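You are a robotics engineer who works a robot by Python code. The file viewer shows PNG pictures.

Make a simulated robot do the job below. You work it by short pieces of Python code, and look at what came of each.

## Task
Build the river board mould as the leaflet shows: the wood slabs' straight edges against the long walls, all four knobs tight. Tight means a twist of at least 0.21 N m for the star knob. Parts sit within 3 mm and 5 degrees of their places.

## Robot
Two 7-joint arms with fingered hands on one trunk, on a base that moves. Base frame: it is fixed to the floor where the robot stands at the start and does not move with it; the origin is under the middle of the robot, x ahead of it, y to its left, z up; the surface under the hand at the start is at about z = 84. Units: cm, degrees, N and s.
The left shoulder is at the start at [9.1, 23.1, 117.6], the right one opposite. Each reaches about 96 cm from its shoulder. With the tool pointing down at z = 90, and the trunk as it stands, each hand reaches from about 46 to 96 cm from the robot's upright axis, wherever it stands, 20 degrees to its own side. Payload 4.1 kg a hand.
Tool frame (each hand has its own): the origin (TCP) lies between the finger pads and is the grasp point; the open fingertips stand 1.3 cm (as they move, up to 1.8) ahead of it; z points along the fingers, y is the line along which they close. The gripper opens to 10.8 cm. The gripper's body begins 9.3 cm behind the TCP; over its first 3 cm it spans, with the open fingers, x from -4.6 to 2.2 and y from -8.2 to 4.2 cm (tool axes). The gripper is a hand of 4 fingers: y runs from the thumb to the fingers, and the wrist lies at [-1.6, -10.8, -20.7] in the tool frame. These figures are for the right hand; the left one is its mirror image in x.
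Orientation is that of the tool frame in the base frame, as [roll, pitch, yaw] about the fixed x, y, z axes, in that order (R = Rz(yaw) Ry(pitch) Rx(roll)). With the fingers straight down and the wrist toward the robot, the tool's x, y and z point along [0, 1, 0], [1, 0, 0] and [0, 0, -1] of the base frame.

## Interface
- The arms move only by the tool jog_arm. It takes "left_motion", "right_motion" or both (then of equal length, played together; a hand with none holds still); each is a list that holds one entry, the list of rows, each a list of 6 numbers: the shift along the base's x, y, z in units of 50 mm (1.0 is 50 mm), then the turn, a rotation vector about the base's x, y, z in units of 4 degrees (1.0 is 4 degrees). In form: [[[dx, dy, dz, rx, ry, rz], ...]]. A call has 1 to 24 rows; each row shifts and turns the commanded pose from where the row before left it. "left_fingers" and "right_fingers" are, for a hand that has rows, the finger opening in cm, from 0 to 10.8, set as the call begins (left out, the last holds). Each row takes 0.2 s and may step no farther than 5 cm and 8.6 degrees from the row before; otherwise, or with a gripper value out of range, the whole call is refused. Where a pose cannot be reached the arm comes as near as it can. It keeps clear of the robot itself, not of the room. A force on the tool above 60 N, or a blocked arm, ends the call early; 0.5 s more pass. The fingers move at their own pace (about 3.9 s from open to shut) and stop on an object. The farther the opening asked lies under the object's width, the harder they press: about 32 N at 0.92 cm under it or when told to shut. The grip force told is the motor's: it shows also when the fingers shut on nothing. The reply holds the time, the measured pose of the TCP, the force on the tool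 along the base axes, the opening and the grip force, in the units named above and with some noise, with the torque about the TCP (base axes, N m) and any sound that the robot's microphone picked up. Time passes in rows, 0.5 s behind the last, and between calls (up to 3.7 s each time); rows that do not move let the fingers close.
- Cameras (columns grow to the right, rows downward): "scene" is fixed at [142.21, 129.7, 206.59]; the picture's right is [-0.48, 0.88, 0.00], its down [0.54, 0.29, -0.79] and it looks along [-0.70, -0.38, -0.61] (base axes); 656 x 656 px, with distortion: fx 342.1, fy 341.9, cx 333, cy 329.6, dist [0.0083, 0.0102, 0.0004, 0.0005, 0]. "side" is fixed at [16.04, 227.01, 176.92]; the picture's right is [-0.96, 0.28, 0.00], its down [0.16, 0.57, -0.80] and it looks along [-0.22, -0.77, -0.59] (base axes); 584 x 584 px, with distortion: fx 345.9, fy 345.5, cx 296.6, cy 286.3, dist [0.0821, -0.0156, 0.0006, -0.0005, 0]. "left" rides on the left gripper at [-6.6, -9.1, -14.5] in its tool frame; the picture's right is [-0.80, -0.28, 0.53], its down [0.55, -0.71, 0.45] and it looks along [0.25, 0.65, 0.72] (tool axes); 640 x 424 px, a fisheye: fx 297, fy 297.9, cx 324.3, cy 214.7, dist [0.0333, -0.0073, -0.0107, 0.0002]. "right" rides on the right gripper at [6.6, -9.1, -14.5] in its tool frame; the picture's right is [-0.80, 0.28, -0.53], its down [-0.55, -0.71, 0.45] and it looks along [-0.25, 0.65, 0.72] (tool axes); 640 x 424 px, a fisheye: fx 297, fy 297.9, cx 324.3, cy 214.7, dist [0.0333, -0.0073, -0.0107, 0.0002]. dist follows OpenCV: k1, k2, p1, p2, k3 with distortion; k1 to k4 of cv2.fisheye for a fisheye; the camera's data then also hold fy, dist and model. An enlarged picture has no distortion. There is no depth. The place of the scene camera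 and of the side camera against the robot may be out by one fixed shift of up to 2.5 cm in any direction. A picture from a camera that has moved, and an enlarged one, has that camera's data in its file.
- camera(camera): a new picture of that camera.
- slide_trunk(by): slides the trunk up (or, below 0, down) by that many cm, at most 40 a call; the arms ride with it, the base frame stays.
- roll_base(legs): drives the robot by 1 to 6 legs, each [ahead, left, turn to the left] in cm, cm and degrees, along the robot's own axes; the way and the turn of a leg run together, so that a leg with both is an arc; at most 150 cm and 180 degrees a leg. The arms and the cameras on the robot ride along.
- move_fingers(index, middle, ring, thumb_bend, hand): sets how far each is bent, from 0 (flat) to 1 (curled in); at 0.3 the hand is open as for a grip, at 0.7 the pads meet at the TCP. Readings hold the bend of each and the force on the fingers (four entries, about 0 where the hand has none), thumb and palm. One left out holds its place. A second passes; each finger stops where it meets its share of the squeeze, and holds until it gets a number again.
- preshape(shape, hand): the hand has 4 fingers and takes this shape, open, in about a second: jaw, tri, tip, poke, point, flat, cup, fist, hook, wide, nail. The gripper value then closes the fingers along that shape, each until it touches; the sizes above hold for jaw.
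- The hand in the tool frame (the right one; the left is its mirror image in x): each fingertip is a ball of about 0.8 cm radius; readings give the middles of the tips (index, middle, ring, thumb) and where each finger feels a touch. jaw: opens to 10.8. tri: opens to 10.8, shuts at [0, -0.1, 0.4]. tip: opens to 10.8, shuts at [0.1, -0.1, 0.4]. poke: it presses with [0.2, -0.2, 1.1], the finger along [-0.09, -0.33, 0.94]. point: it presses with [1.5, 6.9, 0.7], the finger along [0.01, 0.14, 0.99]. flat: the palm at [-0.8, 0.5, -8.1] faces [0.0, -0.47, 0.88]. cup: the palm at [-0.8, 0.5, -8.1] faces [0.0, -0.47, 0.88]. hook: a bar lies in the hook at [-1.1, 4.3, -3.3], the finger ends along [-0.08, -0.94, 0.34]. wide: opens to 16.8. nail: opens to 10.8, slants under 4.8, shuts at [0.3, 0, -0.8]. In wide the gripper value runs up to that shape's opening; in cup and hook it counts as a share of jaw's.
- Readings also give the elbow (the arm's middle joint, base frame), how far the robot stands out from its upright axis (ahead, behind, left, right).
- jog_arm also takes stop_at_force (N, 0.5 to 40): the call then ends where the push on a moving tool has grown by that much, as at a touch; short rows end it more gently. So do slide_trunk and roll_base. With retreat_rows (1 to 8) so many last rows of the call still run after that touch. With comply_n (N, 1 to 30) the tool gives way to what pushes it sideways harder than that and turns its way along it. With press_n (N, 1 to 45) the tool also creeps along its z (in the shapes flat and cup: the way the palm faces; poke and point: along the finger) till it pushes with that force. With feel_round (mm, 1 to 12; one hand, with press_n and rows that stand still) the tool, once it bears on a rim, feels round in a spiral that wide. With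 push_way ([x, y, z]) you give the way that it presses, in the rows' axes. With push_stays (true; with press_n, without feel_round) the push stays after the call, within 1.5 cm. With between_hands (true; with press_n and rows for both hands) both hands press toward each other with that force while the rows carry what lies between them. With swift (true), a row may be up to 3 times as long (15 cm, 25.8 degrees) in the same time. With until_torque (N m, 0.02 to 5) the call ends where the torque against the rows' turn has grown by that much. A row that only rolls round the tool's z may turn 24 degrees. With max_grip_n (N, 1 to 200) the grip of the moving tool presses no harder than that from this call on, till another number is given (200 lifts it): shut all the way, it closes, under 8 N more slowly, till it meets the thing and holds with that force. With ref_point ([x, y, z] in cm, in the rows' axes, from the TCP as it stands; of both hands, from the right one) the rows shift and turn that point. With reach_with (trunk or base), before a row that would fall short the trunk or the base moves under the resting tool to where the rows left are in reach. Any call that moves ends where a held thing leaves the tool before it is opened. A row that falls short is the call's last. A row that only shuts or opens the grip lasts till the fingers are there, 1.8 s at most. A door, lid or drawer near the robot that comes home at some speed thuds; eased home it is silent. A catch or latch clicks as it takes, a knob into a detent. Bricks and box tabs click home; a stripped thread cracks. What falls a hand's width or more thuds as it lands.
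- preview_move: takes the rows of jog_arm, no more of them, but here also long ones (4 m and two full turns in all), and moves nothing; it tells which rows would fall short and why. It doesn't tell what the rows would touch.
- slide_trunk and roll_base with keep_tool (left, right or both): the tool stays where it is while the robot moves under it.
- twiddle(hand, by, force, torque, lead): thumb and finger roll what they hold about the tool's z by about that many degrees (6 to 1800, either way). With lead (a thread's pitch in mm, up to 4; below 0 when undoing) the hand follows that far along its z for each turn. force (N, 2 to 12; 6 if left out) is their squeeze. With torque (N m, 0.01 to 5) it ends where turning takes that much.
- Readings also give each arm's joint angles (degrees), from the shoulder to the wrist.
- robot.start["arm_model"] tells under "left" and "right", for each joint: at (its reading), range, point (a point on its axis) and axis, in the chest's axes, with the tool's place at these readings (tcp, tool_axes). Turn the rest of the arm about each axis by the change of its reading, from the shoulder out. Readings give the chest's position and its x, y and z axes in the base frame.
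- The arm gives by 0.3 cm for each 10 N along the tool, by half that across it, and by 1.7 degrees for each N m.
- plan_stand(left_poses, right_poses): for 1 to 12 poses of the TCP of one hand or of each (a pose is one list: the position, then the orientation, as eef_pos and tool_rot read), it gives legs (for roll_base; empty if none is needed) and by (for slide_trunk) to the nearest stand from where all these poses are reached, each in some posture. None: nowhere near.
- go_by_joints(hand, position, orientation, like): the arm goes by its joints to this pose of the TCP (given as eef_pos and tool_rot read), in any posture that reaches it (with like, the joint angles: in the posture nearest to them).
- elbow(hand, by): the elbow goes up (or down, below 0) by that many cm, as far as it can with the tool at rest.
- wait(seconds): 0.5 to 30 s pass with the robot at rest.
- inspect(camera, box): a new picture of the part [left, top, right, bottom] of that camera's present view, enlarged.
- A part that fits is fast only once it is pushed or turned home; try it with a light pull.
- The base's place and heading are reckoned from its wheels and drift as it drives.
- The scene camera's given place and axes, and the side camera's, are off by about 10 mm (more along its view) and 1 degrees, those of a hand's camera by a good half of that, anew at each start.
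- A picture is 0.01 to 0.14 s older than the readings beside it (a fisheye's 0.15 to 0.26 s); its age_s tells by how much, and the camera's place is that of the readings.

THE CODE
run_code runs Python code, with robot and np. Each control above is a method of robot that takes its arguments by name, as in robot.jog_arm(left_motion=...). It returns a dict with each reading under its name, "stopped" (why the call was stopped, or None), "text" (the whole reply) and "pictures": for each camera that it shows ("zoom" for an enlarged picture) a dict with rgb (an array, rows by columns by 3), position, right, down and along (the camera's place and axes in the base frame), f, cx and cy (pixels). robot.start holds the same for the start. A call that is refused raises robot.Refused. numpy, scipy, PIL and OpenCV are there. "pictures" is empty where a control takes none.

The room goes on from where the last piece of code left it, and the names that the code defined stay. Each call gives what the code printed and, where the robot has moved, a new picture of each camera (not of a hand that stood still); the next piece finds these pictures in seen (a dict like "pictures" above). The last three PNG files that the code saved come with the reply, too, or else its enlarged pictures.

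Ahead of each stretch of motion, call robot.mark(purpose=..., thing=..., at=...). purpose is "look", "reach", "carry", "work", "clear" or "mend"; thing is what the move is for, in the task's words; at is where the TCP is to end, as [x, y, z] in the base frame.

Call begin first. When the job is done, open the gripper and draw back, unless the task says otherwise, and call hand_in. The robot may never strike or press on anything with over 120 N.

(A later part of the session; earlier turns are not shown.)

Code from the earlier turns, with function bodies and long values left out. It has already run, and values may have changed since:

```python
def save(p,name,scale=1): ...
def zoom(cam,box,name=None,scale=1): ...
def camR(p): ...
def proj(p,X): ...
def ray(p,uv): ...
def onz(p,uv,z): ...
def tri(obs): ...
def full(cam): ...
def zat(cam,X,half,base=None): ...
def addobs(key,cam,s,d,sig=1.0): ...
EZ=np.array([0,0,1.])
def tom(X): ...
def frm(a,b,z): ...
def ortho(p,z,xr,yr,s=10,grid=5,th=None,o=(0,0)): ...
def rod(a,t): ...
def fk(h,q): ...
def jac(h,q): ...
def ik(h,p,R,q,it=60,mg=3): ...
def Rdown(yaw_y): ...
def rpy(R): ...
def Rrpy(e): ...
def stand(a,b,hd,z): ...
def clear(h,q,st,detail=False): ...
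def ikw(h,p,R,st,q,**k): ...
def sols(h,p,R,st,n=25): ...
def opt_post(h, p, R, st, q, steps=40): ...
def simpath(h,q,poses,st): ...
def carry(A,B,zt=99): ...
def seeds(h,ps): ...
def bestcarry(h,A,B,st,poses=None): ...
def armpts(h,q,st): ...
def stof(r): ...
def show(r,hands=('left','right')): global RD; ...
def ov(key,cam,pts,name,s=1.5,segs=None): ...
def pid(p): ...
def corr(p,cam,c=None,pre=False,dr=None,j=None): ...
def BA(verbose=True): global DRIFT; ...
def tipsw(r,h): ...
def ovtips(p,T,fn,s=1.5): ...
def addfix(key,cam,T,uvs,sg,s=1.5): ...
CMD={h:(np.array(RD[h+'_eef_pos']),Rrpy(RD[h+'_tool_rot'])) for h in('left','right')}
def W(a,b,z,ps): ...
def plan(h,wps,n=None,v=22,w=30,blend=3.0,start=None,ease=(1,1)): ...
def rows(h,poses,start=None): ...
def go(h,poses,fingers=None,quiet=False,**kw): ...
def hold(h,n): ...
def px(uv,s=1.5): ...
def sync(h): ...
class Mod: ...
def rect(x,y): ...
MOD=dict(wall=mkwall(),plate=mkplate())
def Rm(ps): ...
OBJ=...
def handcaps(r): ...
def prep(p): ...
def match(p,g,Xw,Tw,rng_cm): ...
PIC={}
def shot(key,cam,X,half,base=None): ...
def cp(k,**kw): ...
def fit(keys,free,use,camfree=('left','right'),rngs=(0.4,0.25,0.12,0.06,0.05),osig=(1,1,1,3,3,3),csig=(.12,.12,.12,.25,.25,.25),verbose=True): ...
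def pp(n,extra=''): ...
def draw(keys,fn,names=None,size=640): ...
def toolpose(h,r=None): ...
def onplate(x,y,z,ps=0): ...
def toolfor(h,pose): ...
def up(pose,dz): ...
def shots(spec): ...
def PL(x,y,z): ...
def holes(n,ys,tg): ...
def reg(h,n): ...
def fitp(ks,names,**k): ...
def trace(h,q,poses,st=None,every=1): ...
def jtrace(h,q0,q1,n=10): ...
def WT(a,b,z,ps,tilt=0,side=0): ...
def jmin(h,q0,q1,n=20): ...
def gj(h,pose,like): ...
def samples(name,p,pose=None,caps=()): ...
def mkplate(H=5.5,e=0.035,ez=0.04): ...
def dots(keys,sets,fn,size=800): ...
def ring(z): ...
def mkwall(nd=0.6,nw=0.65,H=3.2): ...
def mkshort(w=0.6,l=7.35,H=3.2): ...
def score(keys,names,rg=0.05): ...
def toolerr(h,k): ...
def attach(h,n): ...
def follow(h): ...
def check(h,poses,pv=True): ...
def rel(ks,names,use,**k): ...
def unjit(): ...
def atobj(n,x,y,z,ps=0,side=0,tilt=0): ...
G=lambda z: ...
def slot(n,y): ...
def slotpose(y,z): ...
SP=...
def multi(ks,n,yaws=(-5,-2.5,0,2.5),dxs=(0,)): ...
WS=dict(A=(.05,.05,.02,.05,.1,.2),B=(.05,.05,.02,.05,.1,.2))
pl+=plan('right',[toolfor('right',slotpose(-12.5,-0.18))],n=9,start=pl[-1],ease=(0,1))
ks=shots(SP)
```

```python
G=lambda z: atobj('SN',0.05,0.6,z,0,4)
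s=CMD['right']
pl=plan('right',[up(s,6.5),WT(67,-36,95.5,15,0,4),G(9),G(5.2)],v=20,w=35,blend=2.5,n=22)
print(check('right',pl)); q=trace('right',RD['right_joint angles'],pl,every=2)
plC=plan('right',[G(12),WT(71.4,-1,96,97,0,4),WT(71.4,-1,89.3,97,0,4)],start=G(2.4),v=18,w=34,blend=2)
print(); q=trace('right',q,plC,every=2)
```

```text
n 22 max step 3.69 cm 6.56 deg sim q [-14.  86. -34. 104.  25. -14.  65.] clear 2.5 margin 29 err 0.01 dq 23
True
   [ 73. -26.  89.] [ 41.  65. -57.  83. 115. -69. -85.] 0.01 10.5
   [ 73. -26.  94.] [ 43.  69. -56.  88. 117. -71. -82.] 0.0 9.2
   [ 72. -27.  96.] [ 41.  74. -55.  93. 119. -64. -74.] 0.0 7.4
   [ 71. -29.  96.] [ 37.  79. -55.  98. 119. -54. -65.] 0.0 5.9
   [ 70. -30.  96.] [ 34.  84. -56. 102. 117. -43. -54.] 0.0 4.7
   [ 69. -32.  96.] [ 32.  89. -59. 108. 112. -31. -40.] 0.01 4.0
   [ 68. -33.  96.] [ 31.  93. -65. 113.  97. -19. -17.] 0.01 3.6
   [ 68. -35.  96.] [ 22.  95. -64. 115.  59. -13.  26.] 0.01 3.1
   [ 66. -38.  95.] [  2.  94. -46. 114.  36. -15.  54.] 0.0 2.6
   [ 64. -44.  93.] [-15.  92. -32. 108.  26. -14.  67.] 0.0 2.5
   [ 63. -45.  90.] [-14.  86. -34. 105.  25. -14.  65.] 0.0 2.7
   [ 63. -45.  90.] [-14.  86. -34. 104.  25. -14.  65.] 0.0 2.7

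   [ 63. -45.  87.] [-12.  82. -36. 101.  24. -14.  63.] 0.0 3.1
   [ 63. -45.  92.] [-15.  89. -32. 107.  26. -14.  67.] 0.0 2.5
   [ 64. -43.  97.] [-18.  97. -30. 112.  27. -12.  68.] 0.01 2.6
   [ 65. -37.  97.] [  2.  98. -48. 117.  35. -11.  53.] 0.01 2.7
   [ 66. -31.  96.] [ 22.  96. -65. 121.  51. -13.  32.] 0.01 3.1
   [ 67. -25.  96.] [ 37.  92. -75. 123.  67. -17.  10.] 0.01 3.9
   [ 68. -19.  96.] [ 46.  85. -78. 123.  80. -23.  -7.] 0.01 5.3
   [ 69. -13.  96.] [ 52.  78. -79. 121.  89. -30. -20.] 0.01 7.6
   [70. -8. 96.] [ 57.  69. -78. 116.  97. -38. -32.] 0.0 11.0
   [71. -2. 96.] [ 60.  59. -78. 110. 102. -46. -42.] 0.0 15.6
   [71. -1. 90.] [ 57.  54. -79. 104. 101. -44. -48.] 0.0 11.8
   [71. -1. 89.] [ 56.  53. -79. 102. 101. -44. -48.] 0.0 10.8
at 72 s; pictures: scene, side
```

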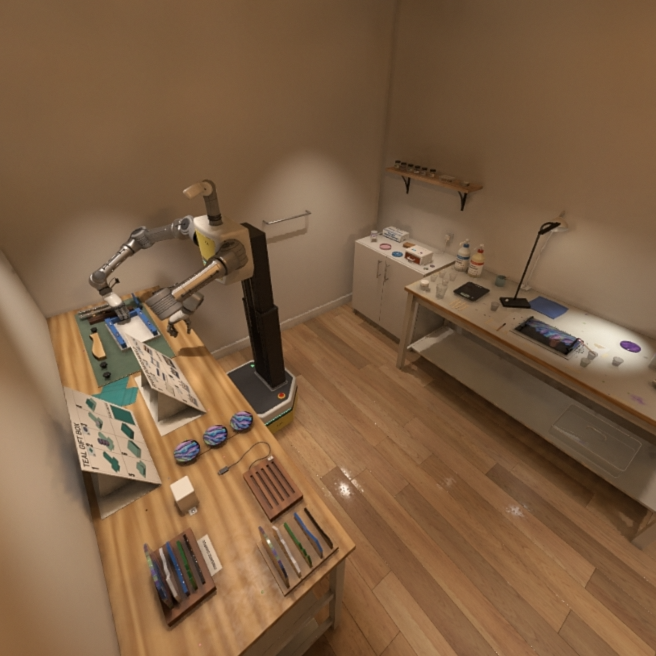

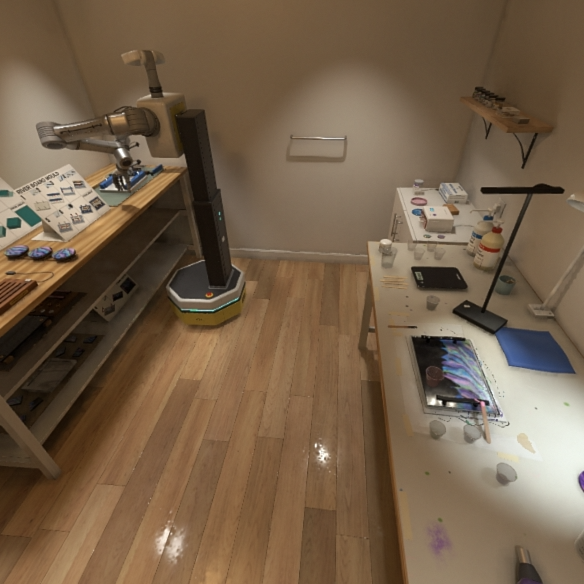

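```python
robot.mark(purpose='clear',thing='first short wall',at=up(s,6.5)[0].round(1).tolist())
r=go('right',[s],fingers=2.4)
robot.mark(purpose='reach',thing='second short wall',at=G(2.4)[0].round(1).tolist())
r=go('right',pl)
unjit()
ks=shots([('right',frm(63,-39,87),75),('right',frm(63,-51,87),50),('right',PL(-4,-10,3),85),('scene',frm(63,-42,88),16),('scene',PL(0,-4,3),25),('right',frm(80,-42,87),75)])
fit(ks,['SN','SF','A'],['plate','B']); e=toolerr('right',ks[0]); print('tool true',tom(e[0]+RD['right_eef_pos']),tom(e[1]))
draw(ks,'a.png',size=560)
KD=ks+shots([('right',frm(63.3,-35.2,87),36)])
```

```text
t 73.2 stopped None
  * left_mean force : [-0.02, 0.01, -0.12]
  * right_mean force : [-0.24, -0.17, 0.53]
  * right joints allow a turn about the tool's z of : [50.0, -120.0]
  right mat [ 72.59 -25.83  89.16] psi 100.22 zdir [-4.29 -0.98] F [ 0.26 -0.87  0.7 ] T [ 0.01 -0.01  0.  ] open 2.49 grip 0.0 [0.1, 0.1, 0.1, 0.1, 0.0, 0.0]
    tips [[0.84, 2.02, 0.53], [-1.03, 1.87, 0.44], [-2.75, 2.01, -0.02], [-0.06, -2.08, 0.34]] q [40.9, 65.7, -57.5, 84.4, 115.2, -68.7, -84.8] {'right': 10.2, 'back': 25.7, 'leaf': 43.4, 'head': 31.7, 'chest': 20.5, 'table': 11.1}
    cmd [ 72.61 -25.84  89.21]
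t 78.1 stopped None
  * right joints allow a turn about the tool's z of : [140.0, -360.0]
  right mat [ 63.18 -44.81  89.94] psi -1.39 zdir [-0.1  4.1] F [-0.05 -0.67 -0.3 ] T [0.   0.   0.02] open 2.49 grip 0.2 [0.1, 0.0, 0.1, 0.0, 0.0, 0.1]
    tips [[0.83, 1.94, 0.54], [-1.06, 2.06, 0.43], [-2.75, 2.01, -0.02], [-0.06, -2.08, 0.34]] q [-15.3, 85.9, -31.5, 105.6, 27.1, -15.4, 62.6] {'right': 2.5, 'back': 40.1, 'leaf': 63.5, 'head': 33.7, 'chest': 24.1, 'table': 11.7}
    cmd [ 63.22 -44.73  89.91]
ri224/SN 65 0.32; ri225/SN 29 0.40; ri226/SF 120 0.17; ri226/A 125 0.24; ri226/plate 144 0.73; ri226/B 247 0.27; sc227/SN 97 0.38; sc227/SF 91 0.12; sc227/A 125 0.35; sc227/plate 66 0.55; sc228/SN 30 0.36; sc228/SF 123 0.14; sc228/A 225 0.31; sc228/plate 132 0.80; sc228/B 171 0.27; 
SN mat [ 63.19 -45.36  84.64] [ 0.14 -0.17 -1.34] | on plate [-11.56 -31.32  -2.35] [ 0.09 -0.19 -4.65] sd [0.02 0.03 0.02 0.14 0.3  0.06]
SF mat [ 73.66 -25.98  86.96] [-0.03  1.62 93.67] | on plate [  0.02 -12.57  -0.05] [-0.05  1.67 90.37] sd [0.03 0.02 0.01 0.09 0.43 0.12]
A mat [ 64.94 -13.9   86.97] [0.12 0.07 3.13] | on plate [-8.   -0.01 -0.05] [ 0.07  0.05 -0.17] sd [0.01 0.02 0.01 0.05 0.23 0.03]
cam [-0.24  0.11 -0.23  0.    0.12  0.03]
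tool true [ 62.9  -44.65  89.96] [-0.06 -0.07 -0.08]
at 78 s; pictures: scene, right, side, a.png
```

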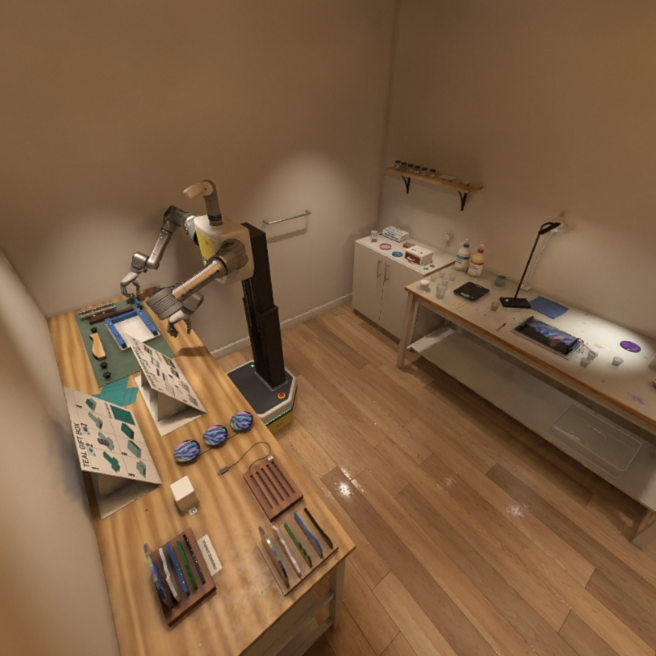

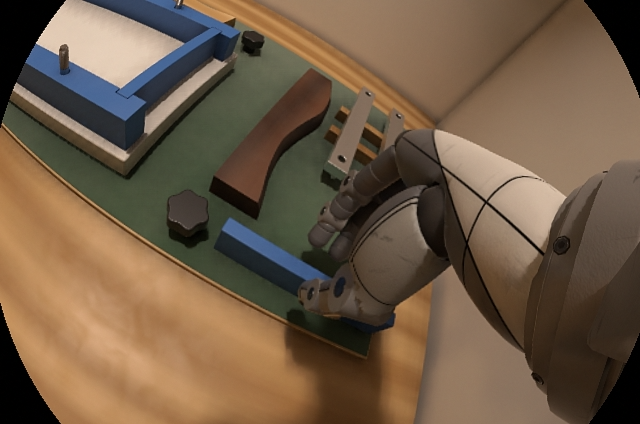

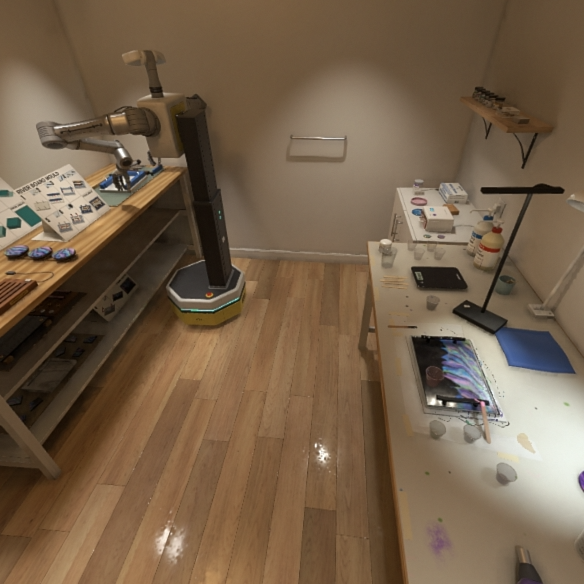

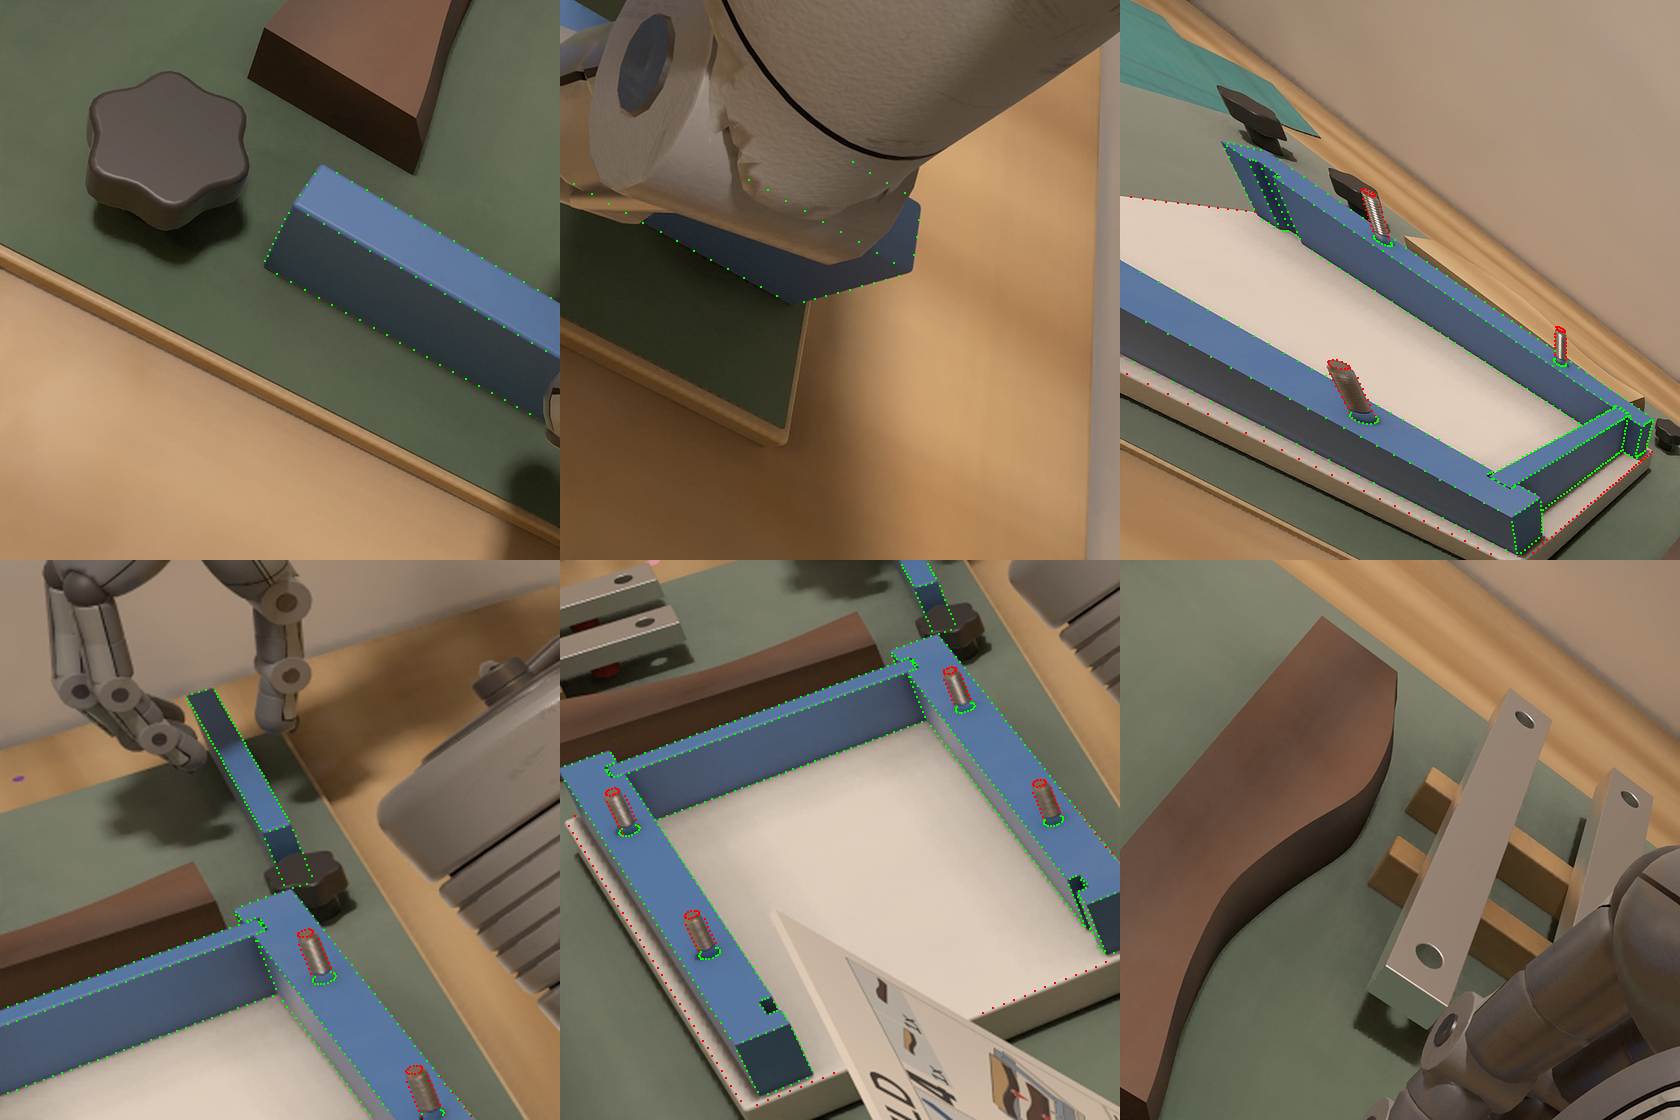

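```python
def truecmd(h,k):
    e=toolerr(h,k); p,R=toolpose(h,PIC[k][1]); CMD[h]=(p+e[0],CMD[h][1]); print('tool true',tom(CMD[h][0]))
truecmd('right',ks[0])
r=go('right',plan('right',[atobj('SN',0.18,0.8,2.45,0,4)],n=6),stop_at_force=7)
if not r['stopped']:
    r=go('right',hold('right',1),fingers=0,max_grip_n=16)
ks=shots([('right',frm(63,-39,87),75),('right',frm(63,-51,87),50),('right',PL(-4,-10,3),85),('scene',frm(63,-42,88),16)])
multi(ks,'SN',(-6,-3,0,3)); fit(ks,['SN'],['plate','A','B','SF']); draw(ks[:2],'a.png',size=600)
```

```text
tool true [ 62.9  -44.65  89.96]
t 79.8 stopped None
  * right joints allow a turn about the tool's z of : [150.0, -360.0]
  right mat [ 63.67 -44.73  86.9 ] psi -1.39 zdir [-0.1  4.1] F [0.26 1.19 0.1 ] T [-0.    0.01  0.01] open 2.49 grip 0.1 [0.1, 0.0, 0.0, 0.0, 0.0, 0.0]
    tips [[0.83, 1.94, 0.54], [-1.06, 2.06, 0.43], [-2.75, 2.01, -0.02], [-0.06, -2.08, 0.34]] q [-11.7, 81.6, -34.7, 101.9, 27.0, -15.6, 59.9] {'right': 3.0, 'back': 39.5, 'leaf': 62.7, 'head': 34.2, 'chest': 23.9, 'table': 8.8}
    cmd [ 63.39 -44.56  87.09]
t 81.5 stopped None
  * left_mean force : [0.02, 0.06, -0.03]
  * right_mean force : [-0.21, 0.06, 0.36]
  * right_touch : [[0.84, 0.29, 0.55], [-0.95, 0.22, 0.32], [-2.65, -0.06, 0.12], [-0.08, -0.96, 0.44]]
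  * right joints allow a turn about the tool's z of : [150.0, -360.0]
  right mat [ 63.68 -44.76  86.94] psi -1.29 zdir [-0.01  4.  ] F [ 0.43 -0.25  0.5 ] T [-0.04  0.01 -0.04] open 0.25 grip 15.8 [10.1, 3.6, 2.8, 0.0, 16.7, 0.0]
    tips [[0.92, 0.84, 0.5], [-0.98, 0.74, 0.35], [-2.74, 0.64, 0.03], [0.02, -1.48, 0.37]] q [-11.8, 81.6, -34.7, 101.9, 27.0, -15.6, 59.9] {'right': 3.0, 'back': 39.6, 'leaf': 62.8, 'head': 34.2, 'chest': 23.9, 'table': 8.8}
    cmd [ 63.39 -44.56  87.09]
[0.913, 1.07, 1.258, 1.321]
ri231/SN 58 0.15; ri232/SN 34 0.32; ri233/plate 127 0.79; ri233/A 113 0.34; ri233/B 226 0.33; ri233/SF 108 0.12; sc234/SN 80 0.34; sc234/plate 66 0.69; sc234/A 126 0.38; sc234/SF 91 0.43; 
SN mat [ 63.2  -45.34  84.71] [ 0.46  2.53 -5.33] | on plate [-11.55 -31.3   -2.29] [ 0.41  2.51 -8.64] sd [0.01 0.02 0.02 0.13 0.23 0.08]
cam [-0.05  0.21 -0.22 -0.08 -0.   -0.06]
at 81 s; pictures: scene, right, side, a.png
```

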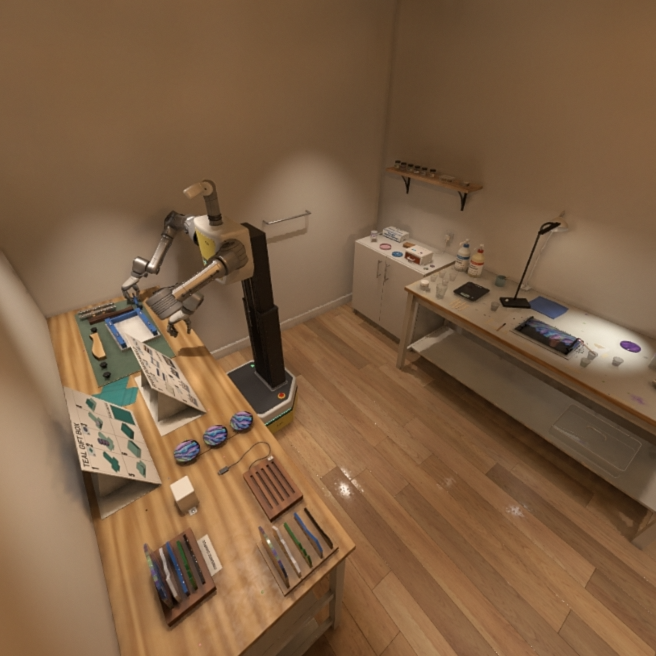

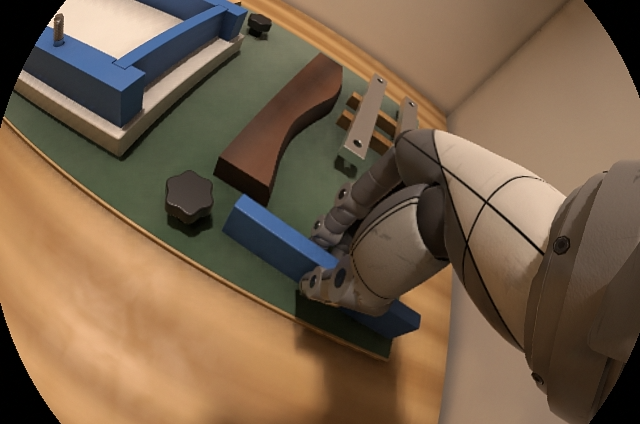

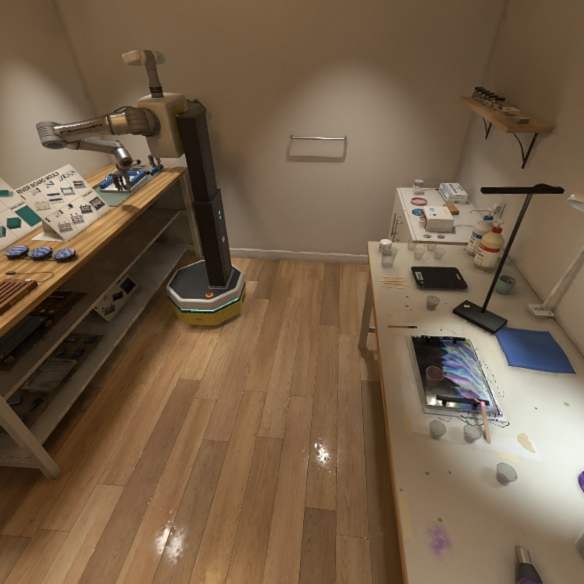

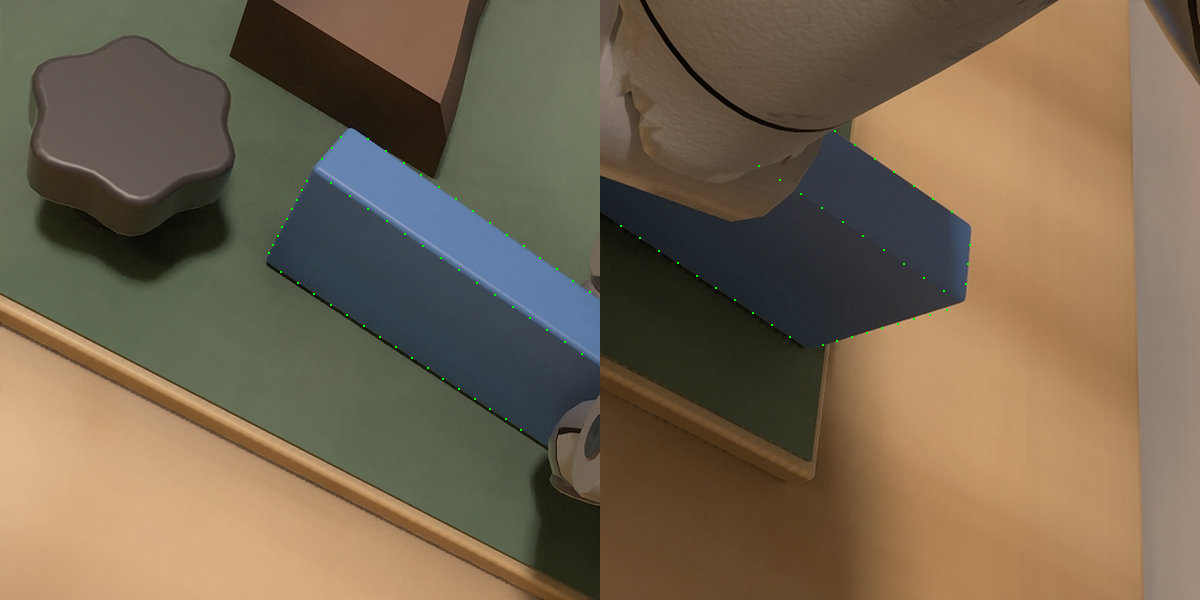

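```python
attach('right','SN'); sp=slotpose(12.5,3.65); T=toolfor('right',(sp[0],sp[1]@rod(EZ,np.radians(1.5))))
pl=plan('right',[up(CMD['right'],9.8),up(T,3.7),T],v=18,w=34,blend=2,n=24)
if check('right',pl):
    robot.mark(purpose='carry',thing='second short wall',at=up(T,-3.65)[0].round(1).tolist())
    r=go('right',pl); follow('right')
    SP=[('right',PL(-6.5,12,4),62),('right',PL(7,12.5,4),52),('left',PL(-6,12.5,4),32),('left',PL(6,12.5,4),32),('right',PL(-7,3,3),65),('scene',PL(0,11,4),17),('scene',PL(0,-2,3),28)]
    ks=shots(SP); rel(ks,[],['A','B','SF'],verbose=False); multi(ks,'SN',(-3,-1,1,3))
    rel(ks,['SN','A','B'],['SF'],osig=dict(SN=(1,1,1,3,3,3),**WS),rngs=(.1,.06,.04)); draw(ks[:6],'a.png',size=560); slot('SN',12.5)
```

```text
n 24 max step 3.24 cm 6.16 deg sim q [ 55.  55. -73. 105. 104. -49. -51.] clear 2.3 margin 21 err 0.02 dq 11
t 86.9 stopped None
  * right_touch : [[1.0, 0.32, 0.49], [-0.83, 0.18, 0.32], [-2.71, 0.16, -0.02], [-0.06, -0.95, 0.37]]
  * right joints allow a turn about the tool's z of : [140.0, -160.0]
  right mat [71.93 -0.79 93.05] psi 98.94 zdir [-3.68  2.14] F [ 0.18  0.08 -0.9 ] T [0.03 0.   0.02] open 0.27 grip 15.9 [9.2, 4.0, 2.7, 0.0, 15.9, 0.0]
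    tips [[0.95, 0.79, 0.52], [-0.98, 0.74, 0.35], [-2.67, 0.68, 0.03], [0.02, -1.48, 0.37]] q [55.9, 55.5, -73.6, 105.1, 103.9, -48.1, -50.4] {'right': 16.7, 'back': 26.8, 'leaf': 18.7, 'head': 28.8, 'chest': 18.1, 'table': 14.5}
    cmd [71.42 -1.   93.06]
[0.854, 0.85, 0.849, 1.05]
ri235/SN 40 0.50; ri235/A 55 0.66; ri235/plate 11 0.49; ri236/SN 18 0.61; ri236/B 55 0.50; le237/SN 58 0.79; le237/A 51 0.50; le237/plate 0 0.00; le238/SN 30 1.01; le238/B 76 1.22; le238/plate 3 2.30; ri239/A 67 0.61; ri239/plate 14 0.45; sc240/SN 96 0.42; sc240/A 135 0.45; sc240/B 58 0.31; sc240/plate 56 0.29; sc240/SF 3 0.10; sc241/SN 96 0.21; sc241/A 208 0.31; sc241/B 157 0.18; sc241/plate 146 0.61; sc241/SF 54 0.17; 
SN mat [72.69 -1.   90.87] [-1.38  0.74 95.72] | on plate [ 0.49 12.42  3.85] [-1.39  0.79 92.42] sd [0.02 0.01 0.01 0.07 0.21 0.08]
A mat [ 64.94 -13.92  86.97] [0.12 0.01 3.11] | on plate [-7.99 -0.03 -0.05] [ 0.07 -0.01 -0.2 ] sd [0.01 0.02 0.01 0.04 0.09 0.04]
B mat [ 80.96 -12.93  86.98] [  -0.11   -0.04 -176.56] | on plate [ 8.05  0.04 -0.04] [  -0.06   -0.02 -179.86] sd [0.01 0.02 0.01 0.04 0.09 0.04]
cam [ 0.01  0.08 -0.32 -0.3  -0.1   0.27]
cam [ 0.16  0.1  -0.09  0.01 -0.18  0.02]
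cam [-0.02  0.04  0.04  0.   -0.01  0.01]
end offsets near [0.494, -0.361, 0.504] far [0.403, 0.2, 0.849]
at 87 s; pictures: scene, right, side, a.png
```

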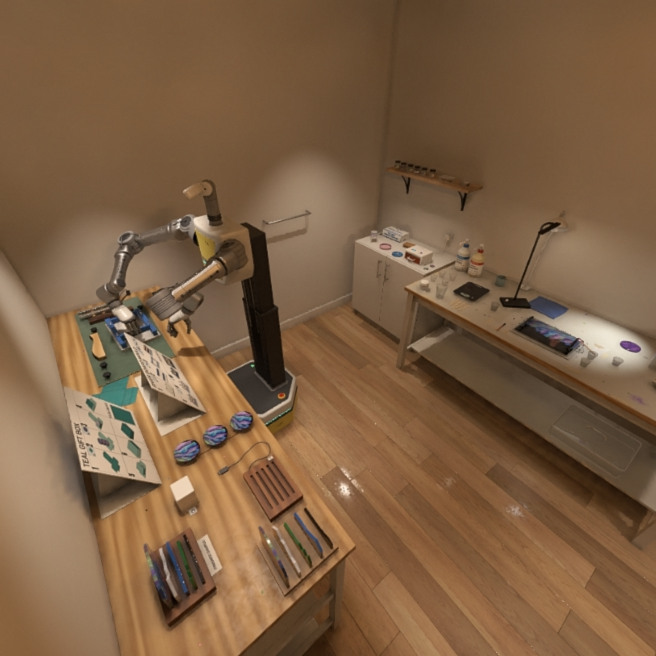

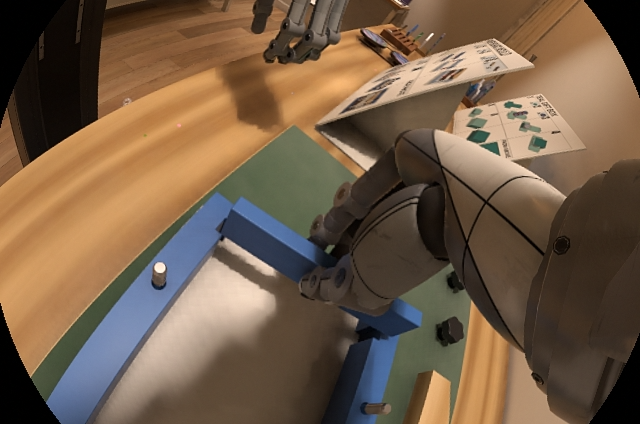

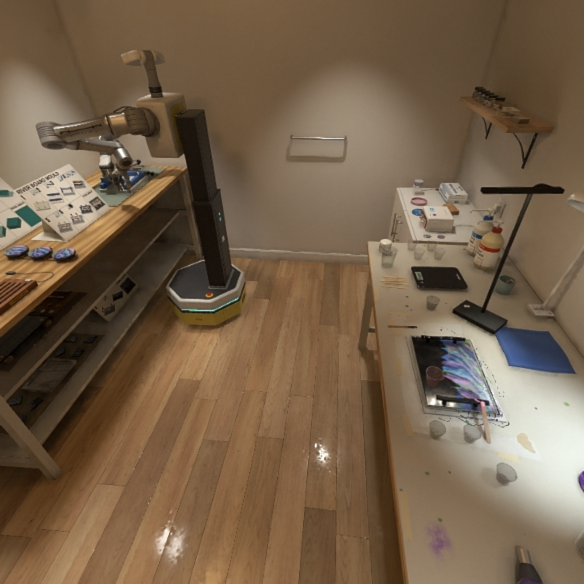

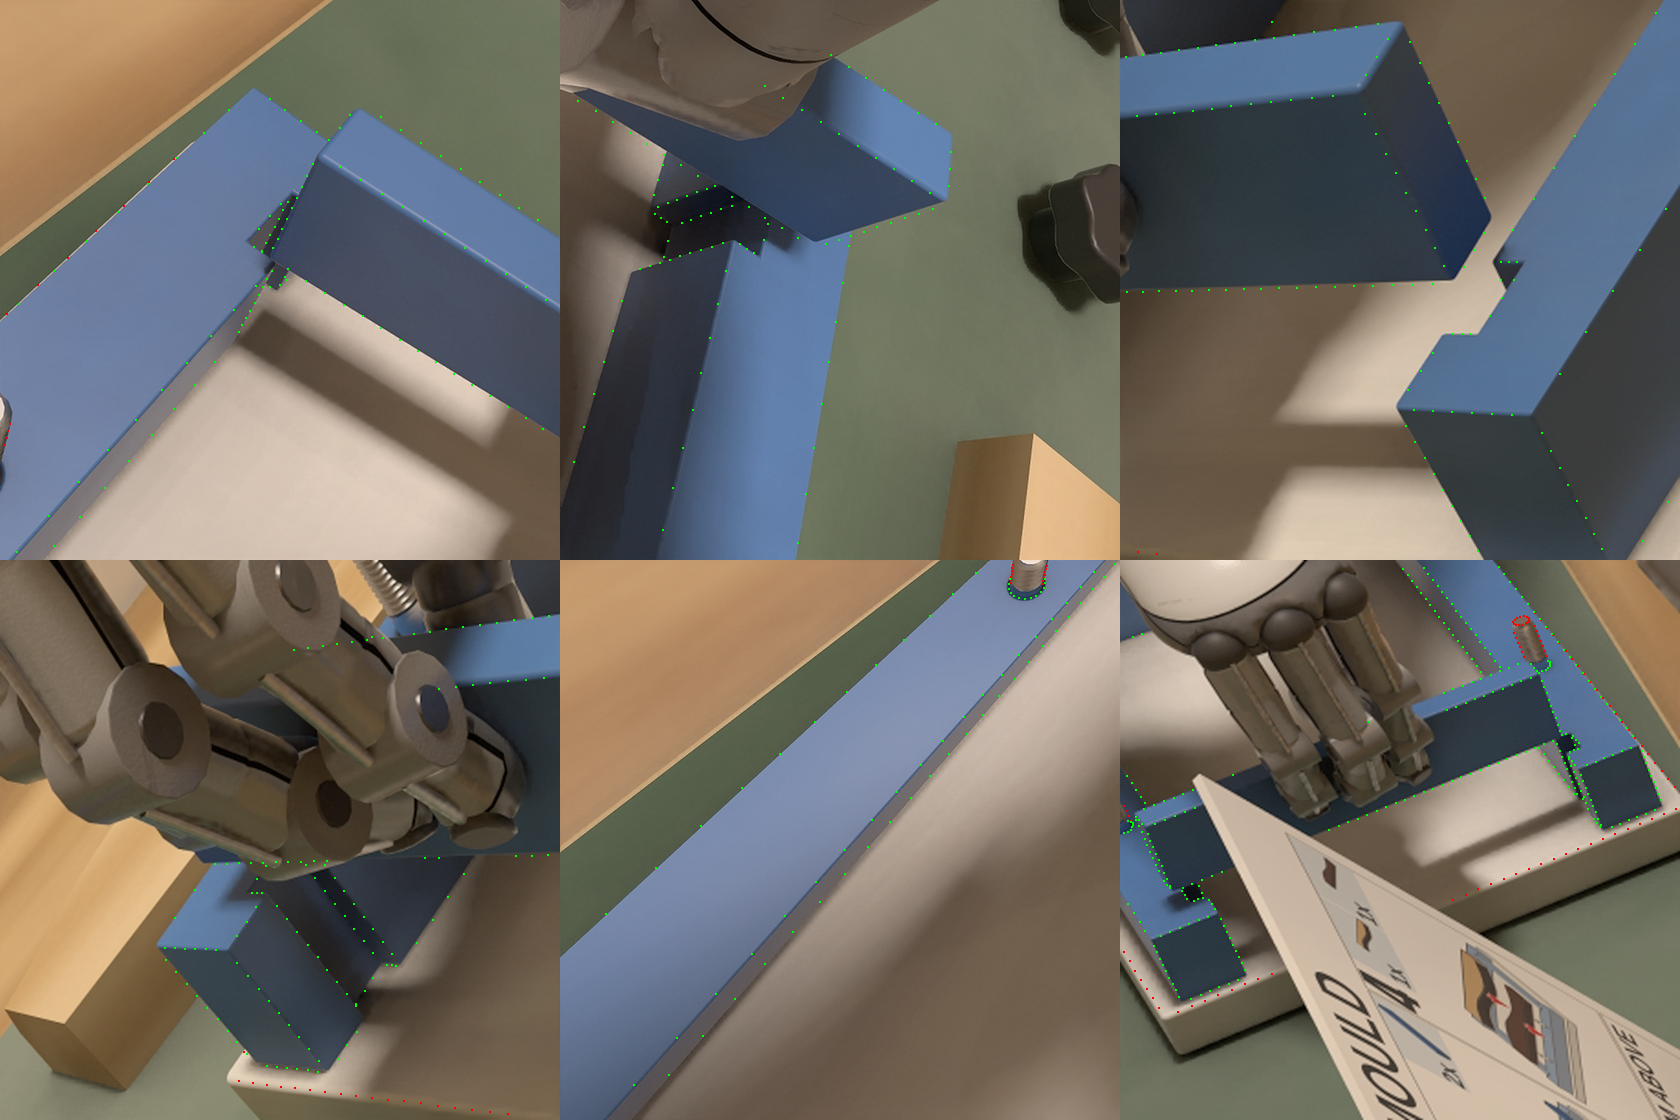

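```python
for w,l,H in[(.6,7.36,3.16),(.6,7.3,3.16),(.59,7.3,3.16),(.6,7.33,3.17)]:
    MOD['short']=mkshort(w,l,H); fit(ks,['SN'],[],camfree=(),rngs=(.08,.04),verbose=False); print(w,l,H,score(ks,['SN'])); slot('SN',12.5)
MOD['short']=mkshort(.6,7.31,3.16); fit(ks,['SN'],[],camfree=(),rngs=(.08,.04),verbose=False)
attach('right','SN')
r=go('right',plan('right',[toolfor('right',slotpose(12.5,3.4))],n=4)); follow('right')
ks=shots(SP); rel(ks,[],['A','B','SF'],verbose=False); multi(ks,'SN',(-1.5,0,1.5))
rel(ks,['SN','A','B'],['SF'],osig=dict(SN=(1,1,1,3,3,3),**WS),rngs=(.1,.06,.04)); draw(ks[:3],'a.png',size=560); slot('SN',12.5)
```

```text
0.6 7.36 3.16 0.678
end offsets near [0.493, -0.358, 0.504] far [0.402, 0.203, 0.849]
0.6 7.3 3.16 0.782
end offsets near [0.435, -0.363, 0.502] far [0.344, 0.191, 0.853]
0.59 7.3 3.16 0.714
end offsets near [0.443, -0.424, 0.491] far [0.35, 0.169, 0.86]
0.6 7.33 3.17 0.862
end offsets near [0.466, -0.356, 0.494] far [0.374, 0.214, 0.841]
t 88.2 stopped None
  * right_touch : [[0.92, 0.27, 0.46], [-0.91, 0.19, 0.31], [-2.68, 0.12, 0.01], [0.04, -1.06, 0.36]]
  * right joints allow a turn about the tool's z of : [140.0, -160.0]
  right mat [71.34 -0.84 92.52] psi 97.02 zdir [-5.18  2.76] F [-0.52  0.21 -0.6 ] T [-0.04  0.02 -0.04] open 0.27 grip 16.1 [9.1, 3.9, 2.8, 0.1, 16.0, 0.0]
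    tips [[0.95, 0.79, 0.52], [-0.98, 0.74, 0.35], [-2.67, 0.68, 0.03], [0.02, -1.48, 0.37]] q [54.8, 55.5, -73.4, 104.9, 104.5, -47.3, -49.4] {'right': 16.5, 'back': 27.1, 'leaf': 18.8, 'head': 29.0, 'chest': 18.1, 'table': 13.6}
    cmd [71.08 -0.92 92.64]
[0.904, 0.906, 0.909]
ri242/SN 42 0.33; ri242/A 30 0.41; ri242/plate 19 0.42; ri243/SN 22 0.49; ri243/B 47 0.51; le244/SN 66 0.53; le244/A 46 0.61; le244/B 3 0.49; le245/SN 21 0.34; le245/B 74 1.00; le245/plate 8 0.48; ri246/A 44 0.92; ri246/plate 20 0.28; sc247/SN 74 0.51; sc247/A 130 0.43; sc247/B 59 0.30; sc247/plate 55 0.33; sc247/SF 4 0.13; sc248/SN 76 0.30; sc248/A 202 0.31; sc248/B 158 0.16; sc248/plate 162 0.76; sc248/SF 55 0.16; 
SN mat [72.03 -1.09 90.26] [ 0.19 -0.13 93.79] | on plate [-0.17 12.37  3.23] [ 0.18 -0.08 90.49] sd [0.01 0.01 0.01 0.07 0.19 0.07]
A mat [ 64.94 -13.93  86.97] [ 0.11 -0.    3.07] | on plate [-8.   -0.04 -0.05] [ 0.06 -0.02 -0.23] sd [0.01 0.01 0.01 0.04 0.09 0.04]
B mat [ 80.95 -12.93  86.98] [  -0.12    0.   -176.57] | on plate [ 8.04  0.03 -0.04] [  -0.07    0.02 -179.88] sd [0.01 0.01 0.01 0.04 0.09 0.04]
cam [-0.01  0.07 -0.33 -0.32 -0.08  0.28]
cam [ 0.11 -0.03 -0.18 -0.09 -0.21 -0.09]
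cam [-0.06  0.05  0.1  -0.01 -0.    0.04]
end offsets near [-0.177, -0.142, 0.092] far [-0.24, -0.091, 0.031]
at 88 s; pictures: scene, right, side, a.png
```

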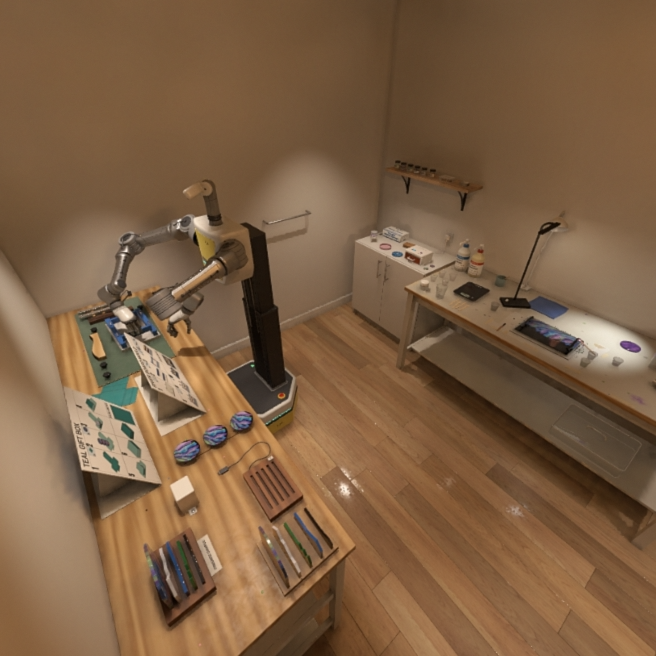

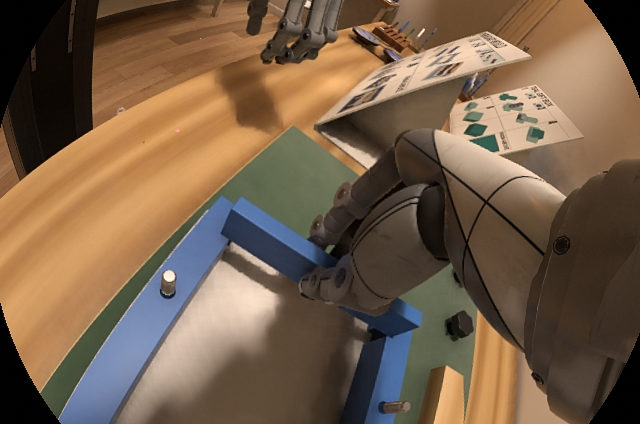

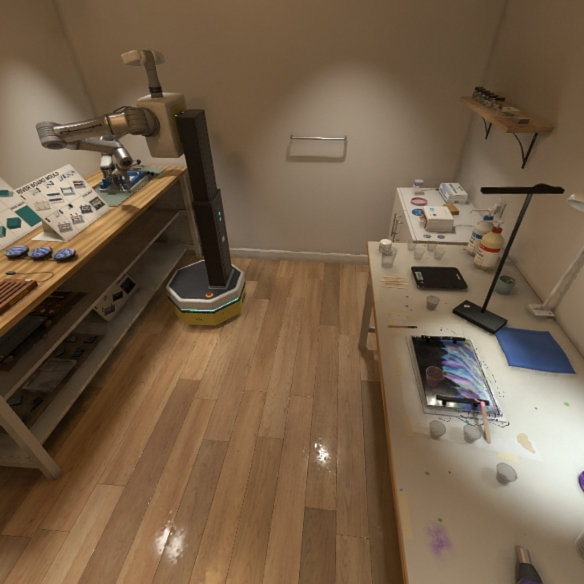

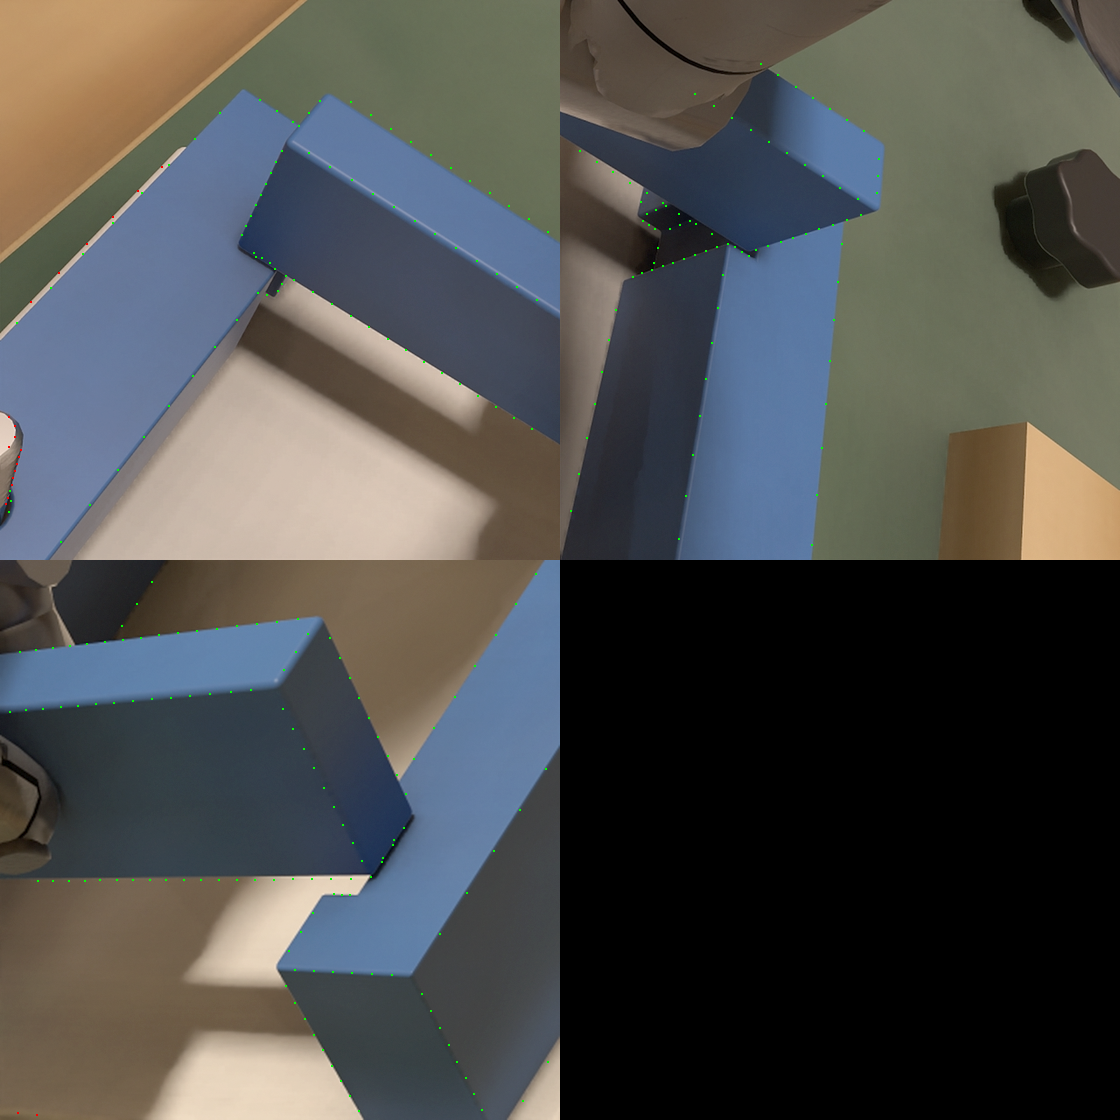

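```python
attach('right','SN')
pl=plan('right',[toolfor('right',slotpose(12.5,3.27))],n=2,ease=(0,0))
pl+=plan('right',[toolfor('right',slotpose(12.5,2.8))],n=4,start=pl[-1],ease=(1,0))
pl+=plan('right',[toolfor('right',slotpose(12.5,-0.18))],n=9,start=pl[-1],ease=(0,1))
r=go('right',pl,stop_at_force=6); follow('right')
ks=shots(SP); rel(ks,[],['A','B','SF'],verbose=False); multi(ks,'SN',(-1.5,0,1.5))
rel(ks,['SN','A','B'],['SF'],osig=dict(SN=(1,1,1,3,3,3),**WS),rngs=(.1,.06,.04)); draw(ks[:3]+ks[5:6],'a.png',size=560); slot('SN',12.5)
```

```text
t 91.7 stopped None
  * right_touch : [[1.0, 0.26, 0.54], [-0.99, 0.19, 0.29], [-2.71, 0.17, -0.03], [0.07, -0.87, 0.38]]
  * right joints allow a turn about the tool's z of : [180.0, -160.0]
  right mat [71.6  -0.81 89.39] psi 96.54 zdir [-4.93  2.63] F [-0.28 -0.12  1.8 ] T [-0.01  0.02  0.02] open 0.33 grip 15.8 [10.4, 3.8, 2.8, 0.1, 16.2, 0.0]
    tips [[0.95, 0.79, 0.52], [-0.96, 0.79, 0.34], [-2.67, 0.68, 0.03], [0.02, -1.48, 0.37]] q [52.6, 52.9, -73.9, 101.3, 102.8, -46.2, -51.2] {'right': 17.5, 'back': 27.0, 'leaf': 18.7, 'head': 29.2, 'chest': 17.6, 'table': 10.4}
    cmd [71.27 -0.78 89.22]
[0.605, 0.599, 0.598]
ri249/SN 44 0.15; ri249/A 51 0.19; ri250/SN 14 0.26; ri250/B 50 0.24; le251/SN 51 0.21; le251/A 49 1.16; le251/B 4 1.58; le252/SN 4 1.77; le252/B 19 0.94; le252/plate 12 2.77; ri253/A 44 0.70; sc254/SN 58 0.64; sc254/A 143 0.42; sc254/B 67 0.27; sc254/plate 57 0.39; sc255/SN 58 0.29; sc255/A 222 0.31; sc255/B 169 0.19; sc255/plate 183 0.91; sc255/SF 56 0.16; 
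SN mat [72.29 -0.95 87.01] [-0.12 -0.41 93.41] | on plate [ 0.09 12.49 -0.02] [-0.13 -0.36 90.1 ] sd [0.03 0.02 0.01 0.08 0.2  0.09]
A mat [ 64.94 -13.92  86.97] [0.11 0.01 3.12] | on plate [-8.   -0.03 -0.05] [ 0.06 -0.01 -0.18] sd [0.01 0.02 0.01 0.04 0.08 0.04]
B mat [ 80.99 -12.93  86.97] [  -0.1     0.03 -176.83] | on plate [ 8.08  0.03 -0.04] [ -0.05   0.04 179.86] sd [0.01 0.03 0.01 0.04 0.09 0.05]
cam [ 0.06  0.08 -0.18 -0.18 -0.1   0.24]
cam [ 0.05  0.02 -0.23 -0.   -0.25 -0.16]
cam [-0.08  0.03  0.16  0.   -0.01  0.01]
end offsets near [0.1, 0.02, -3.206] far [-0.069, -0.017, -3.173]
at 92 s; pictures: scene, right, side, a.png
```

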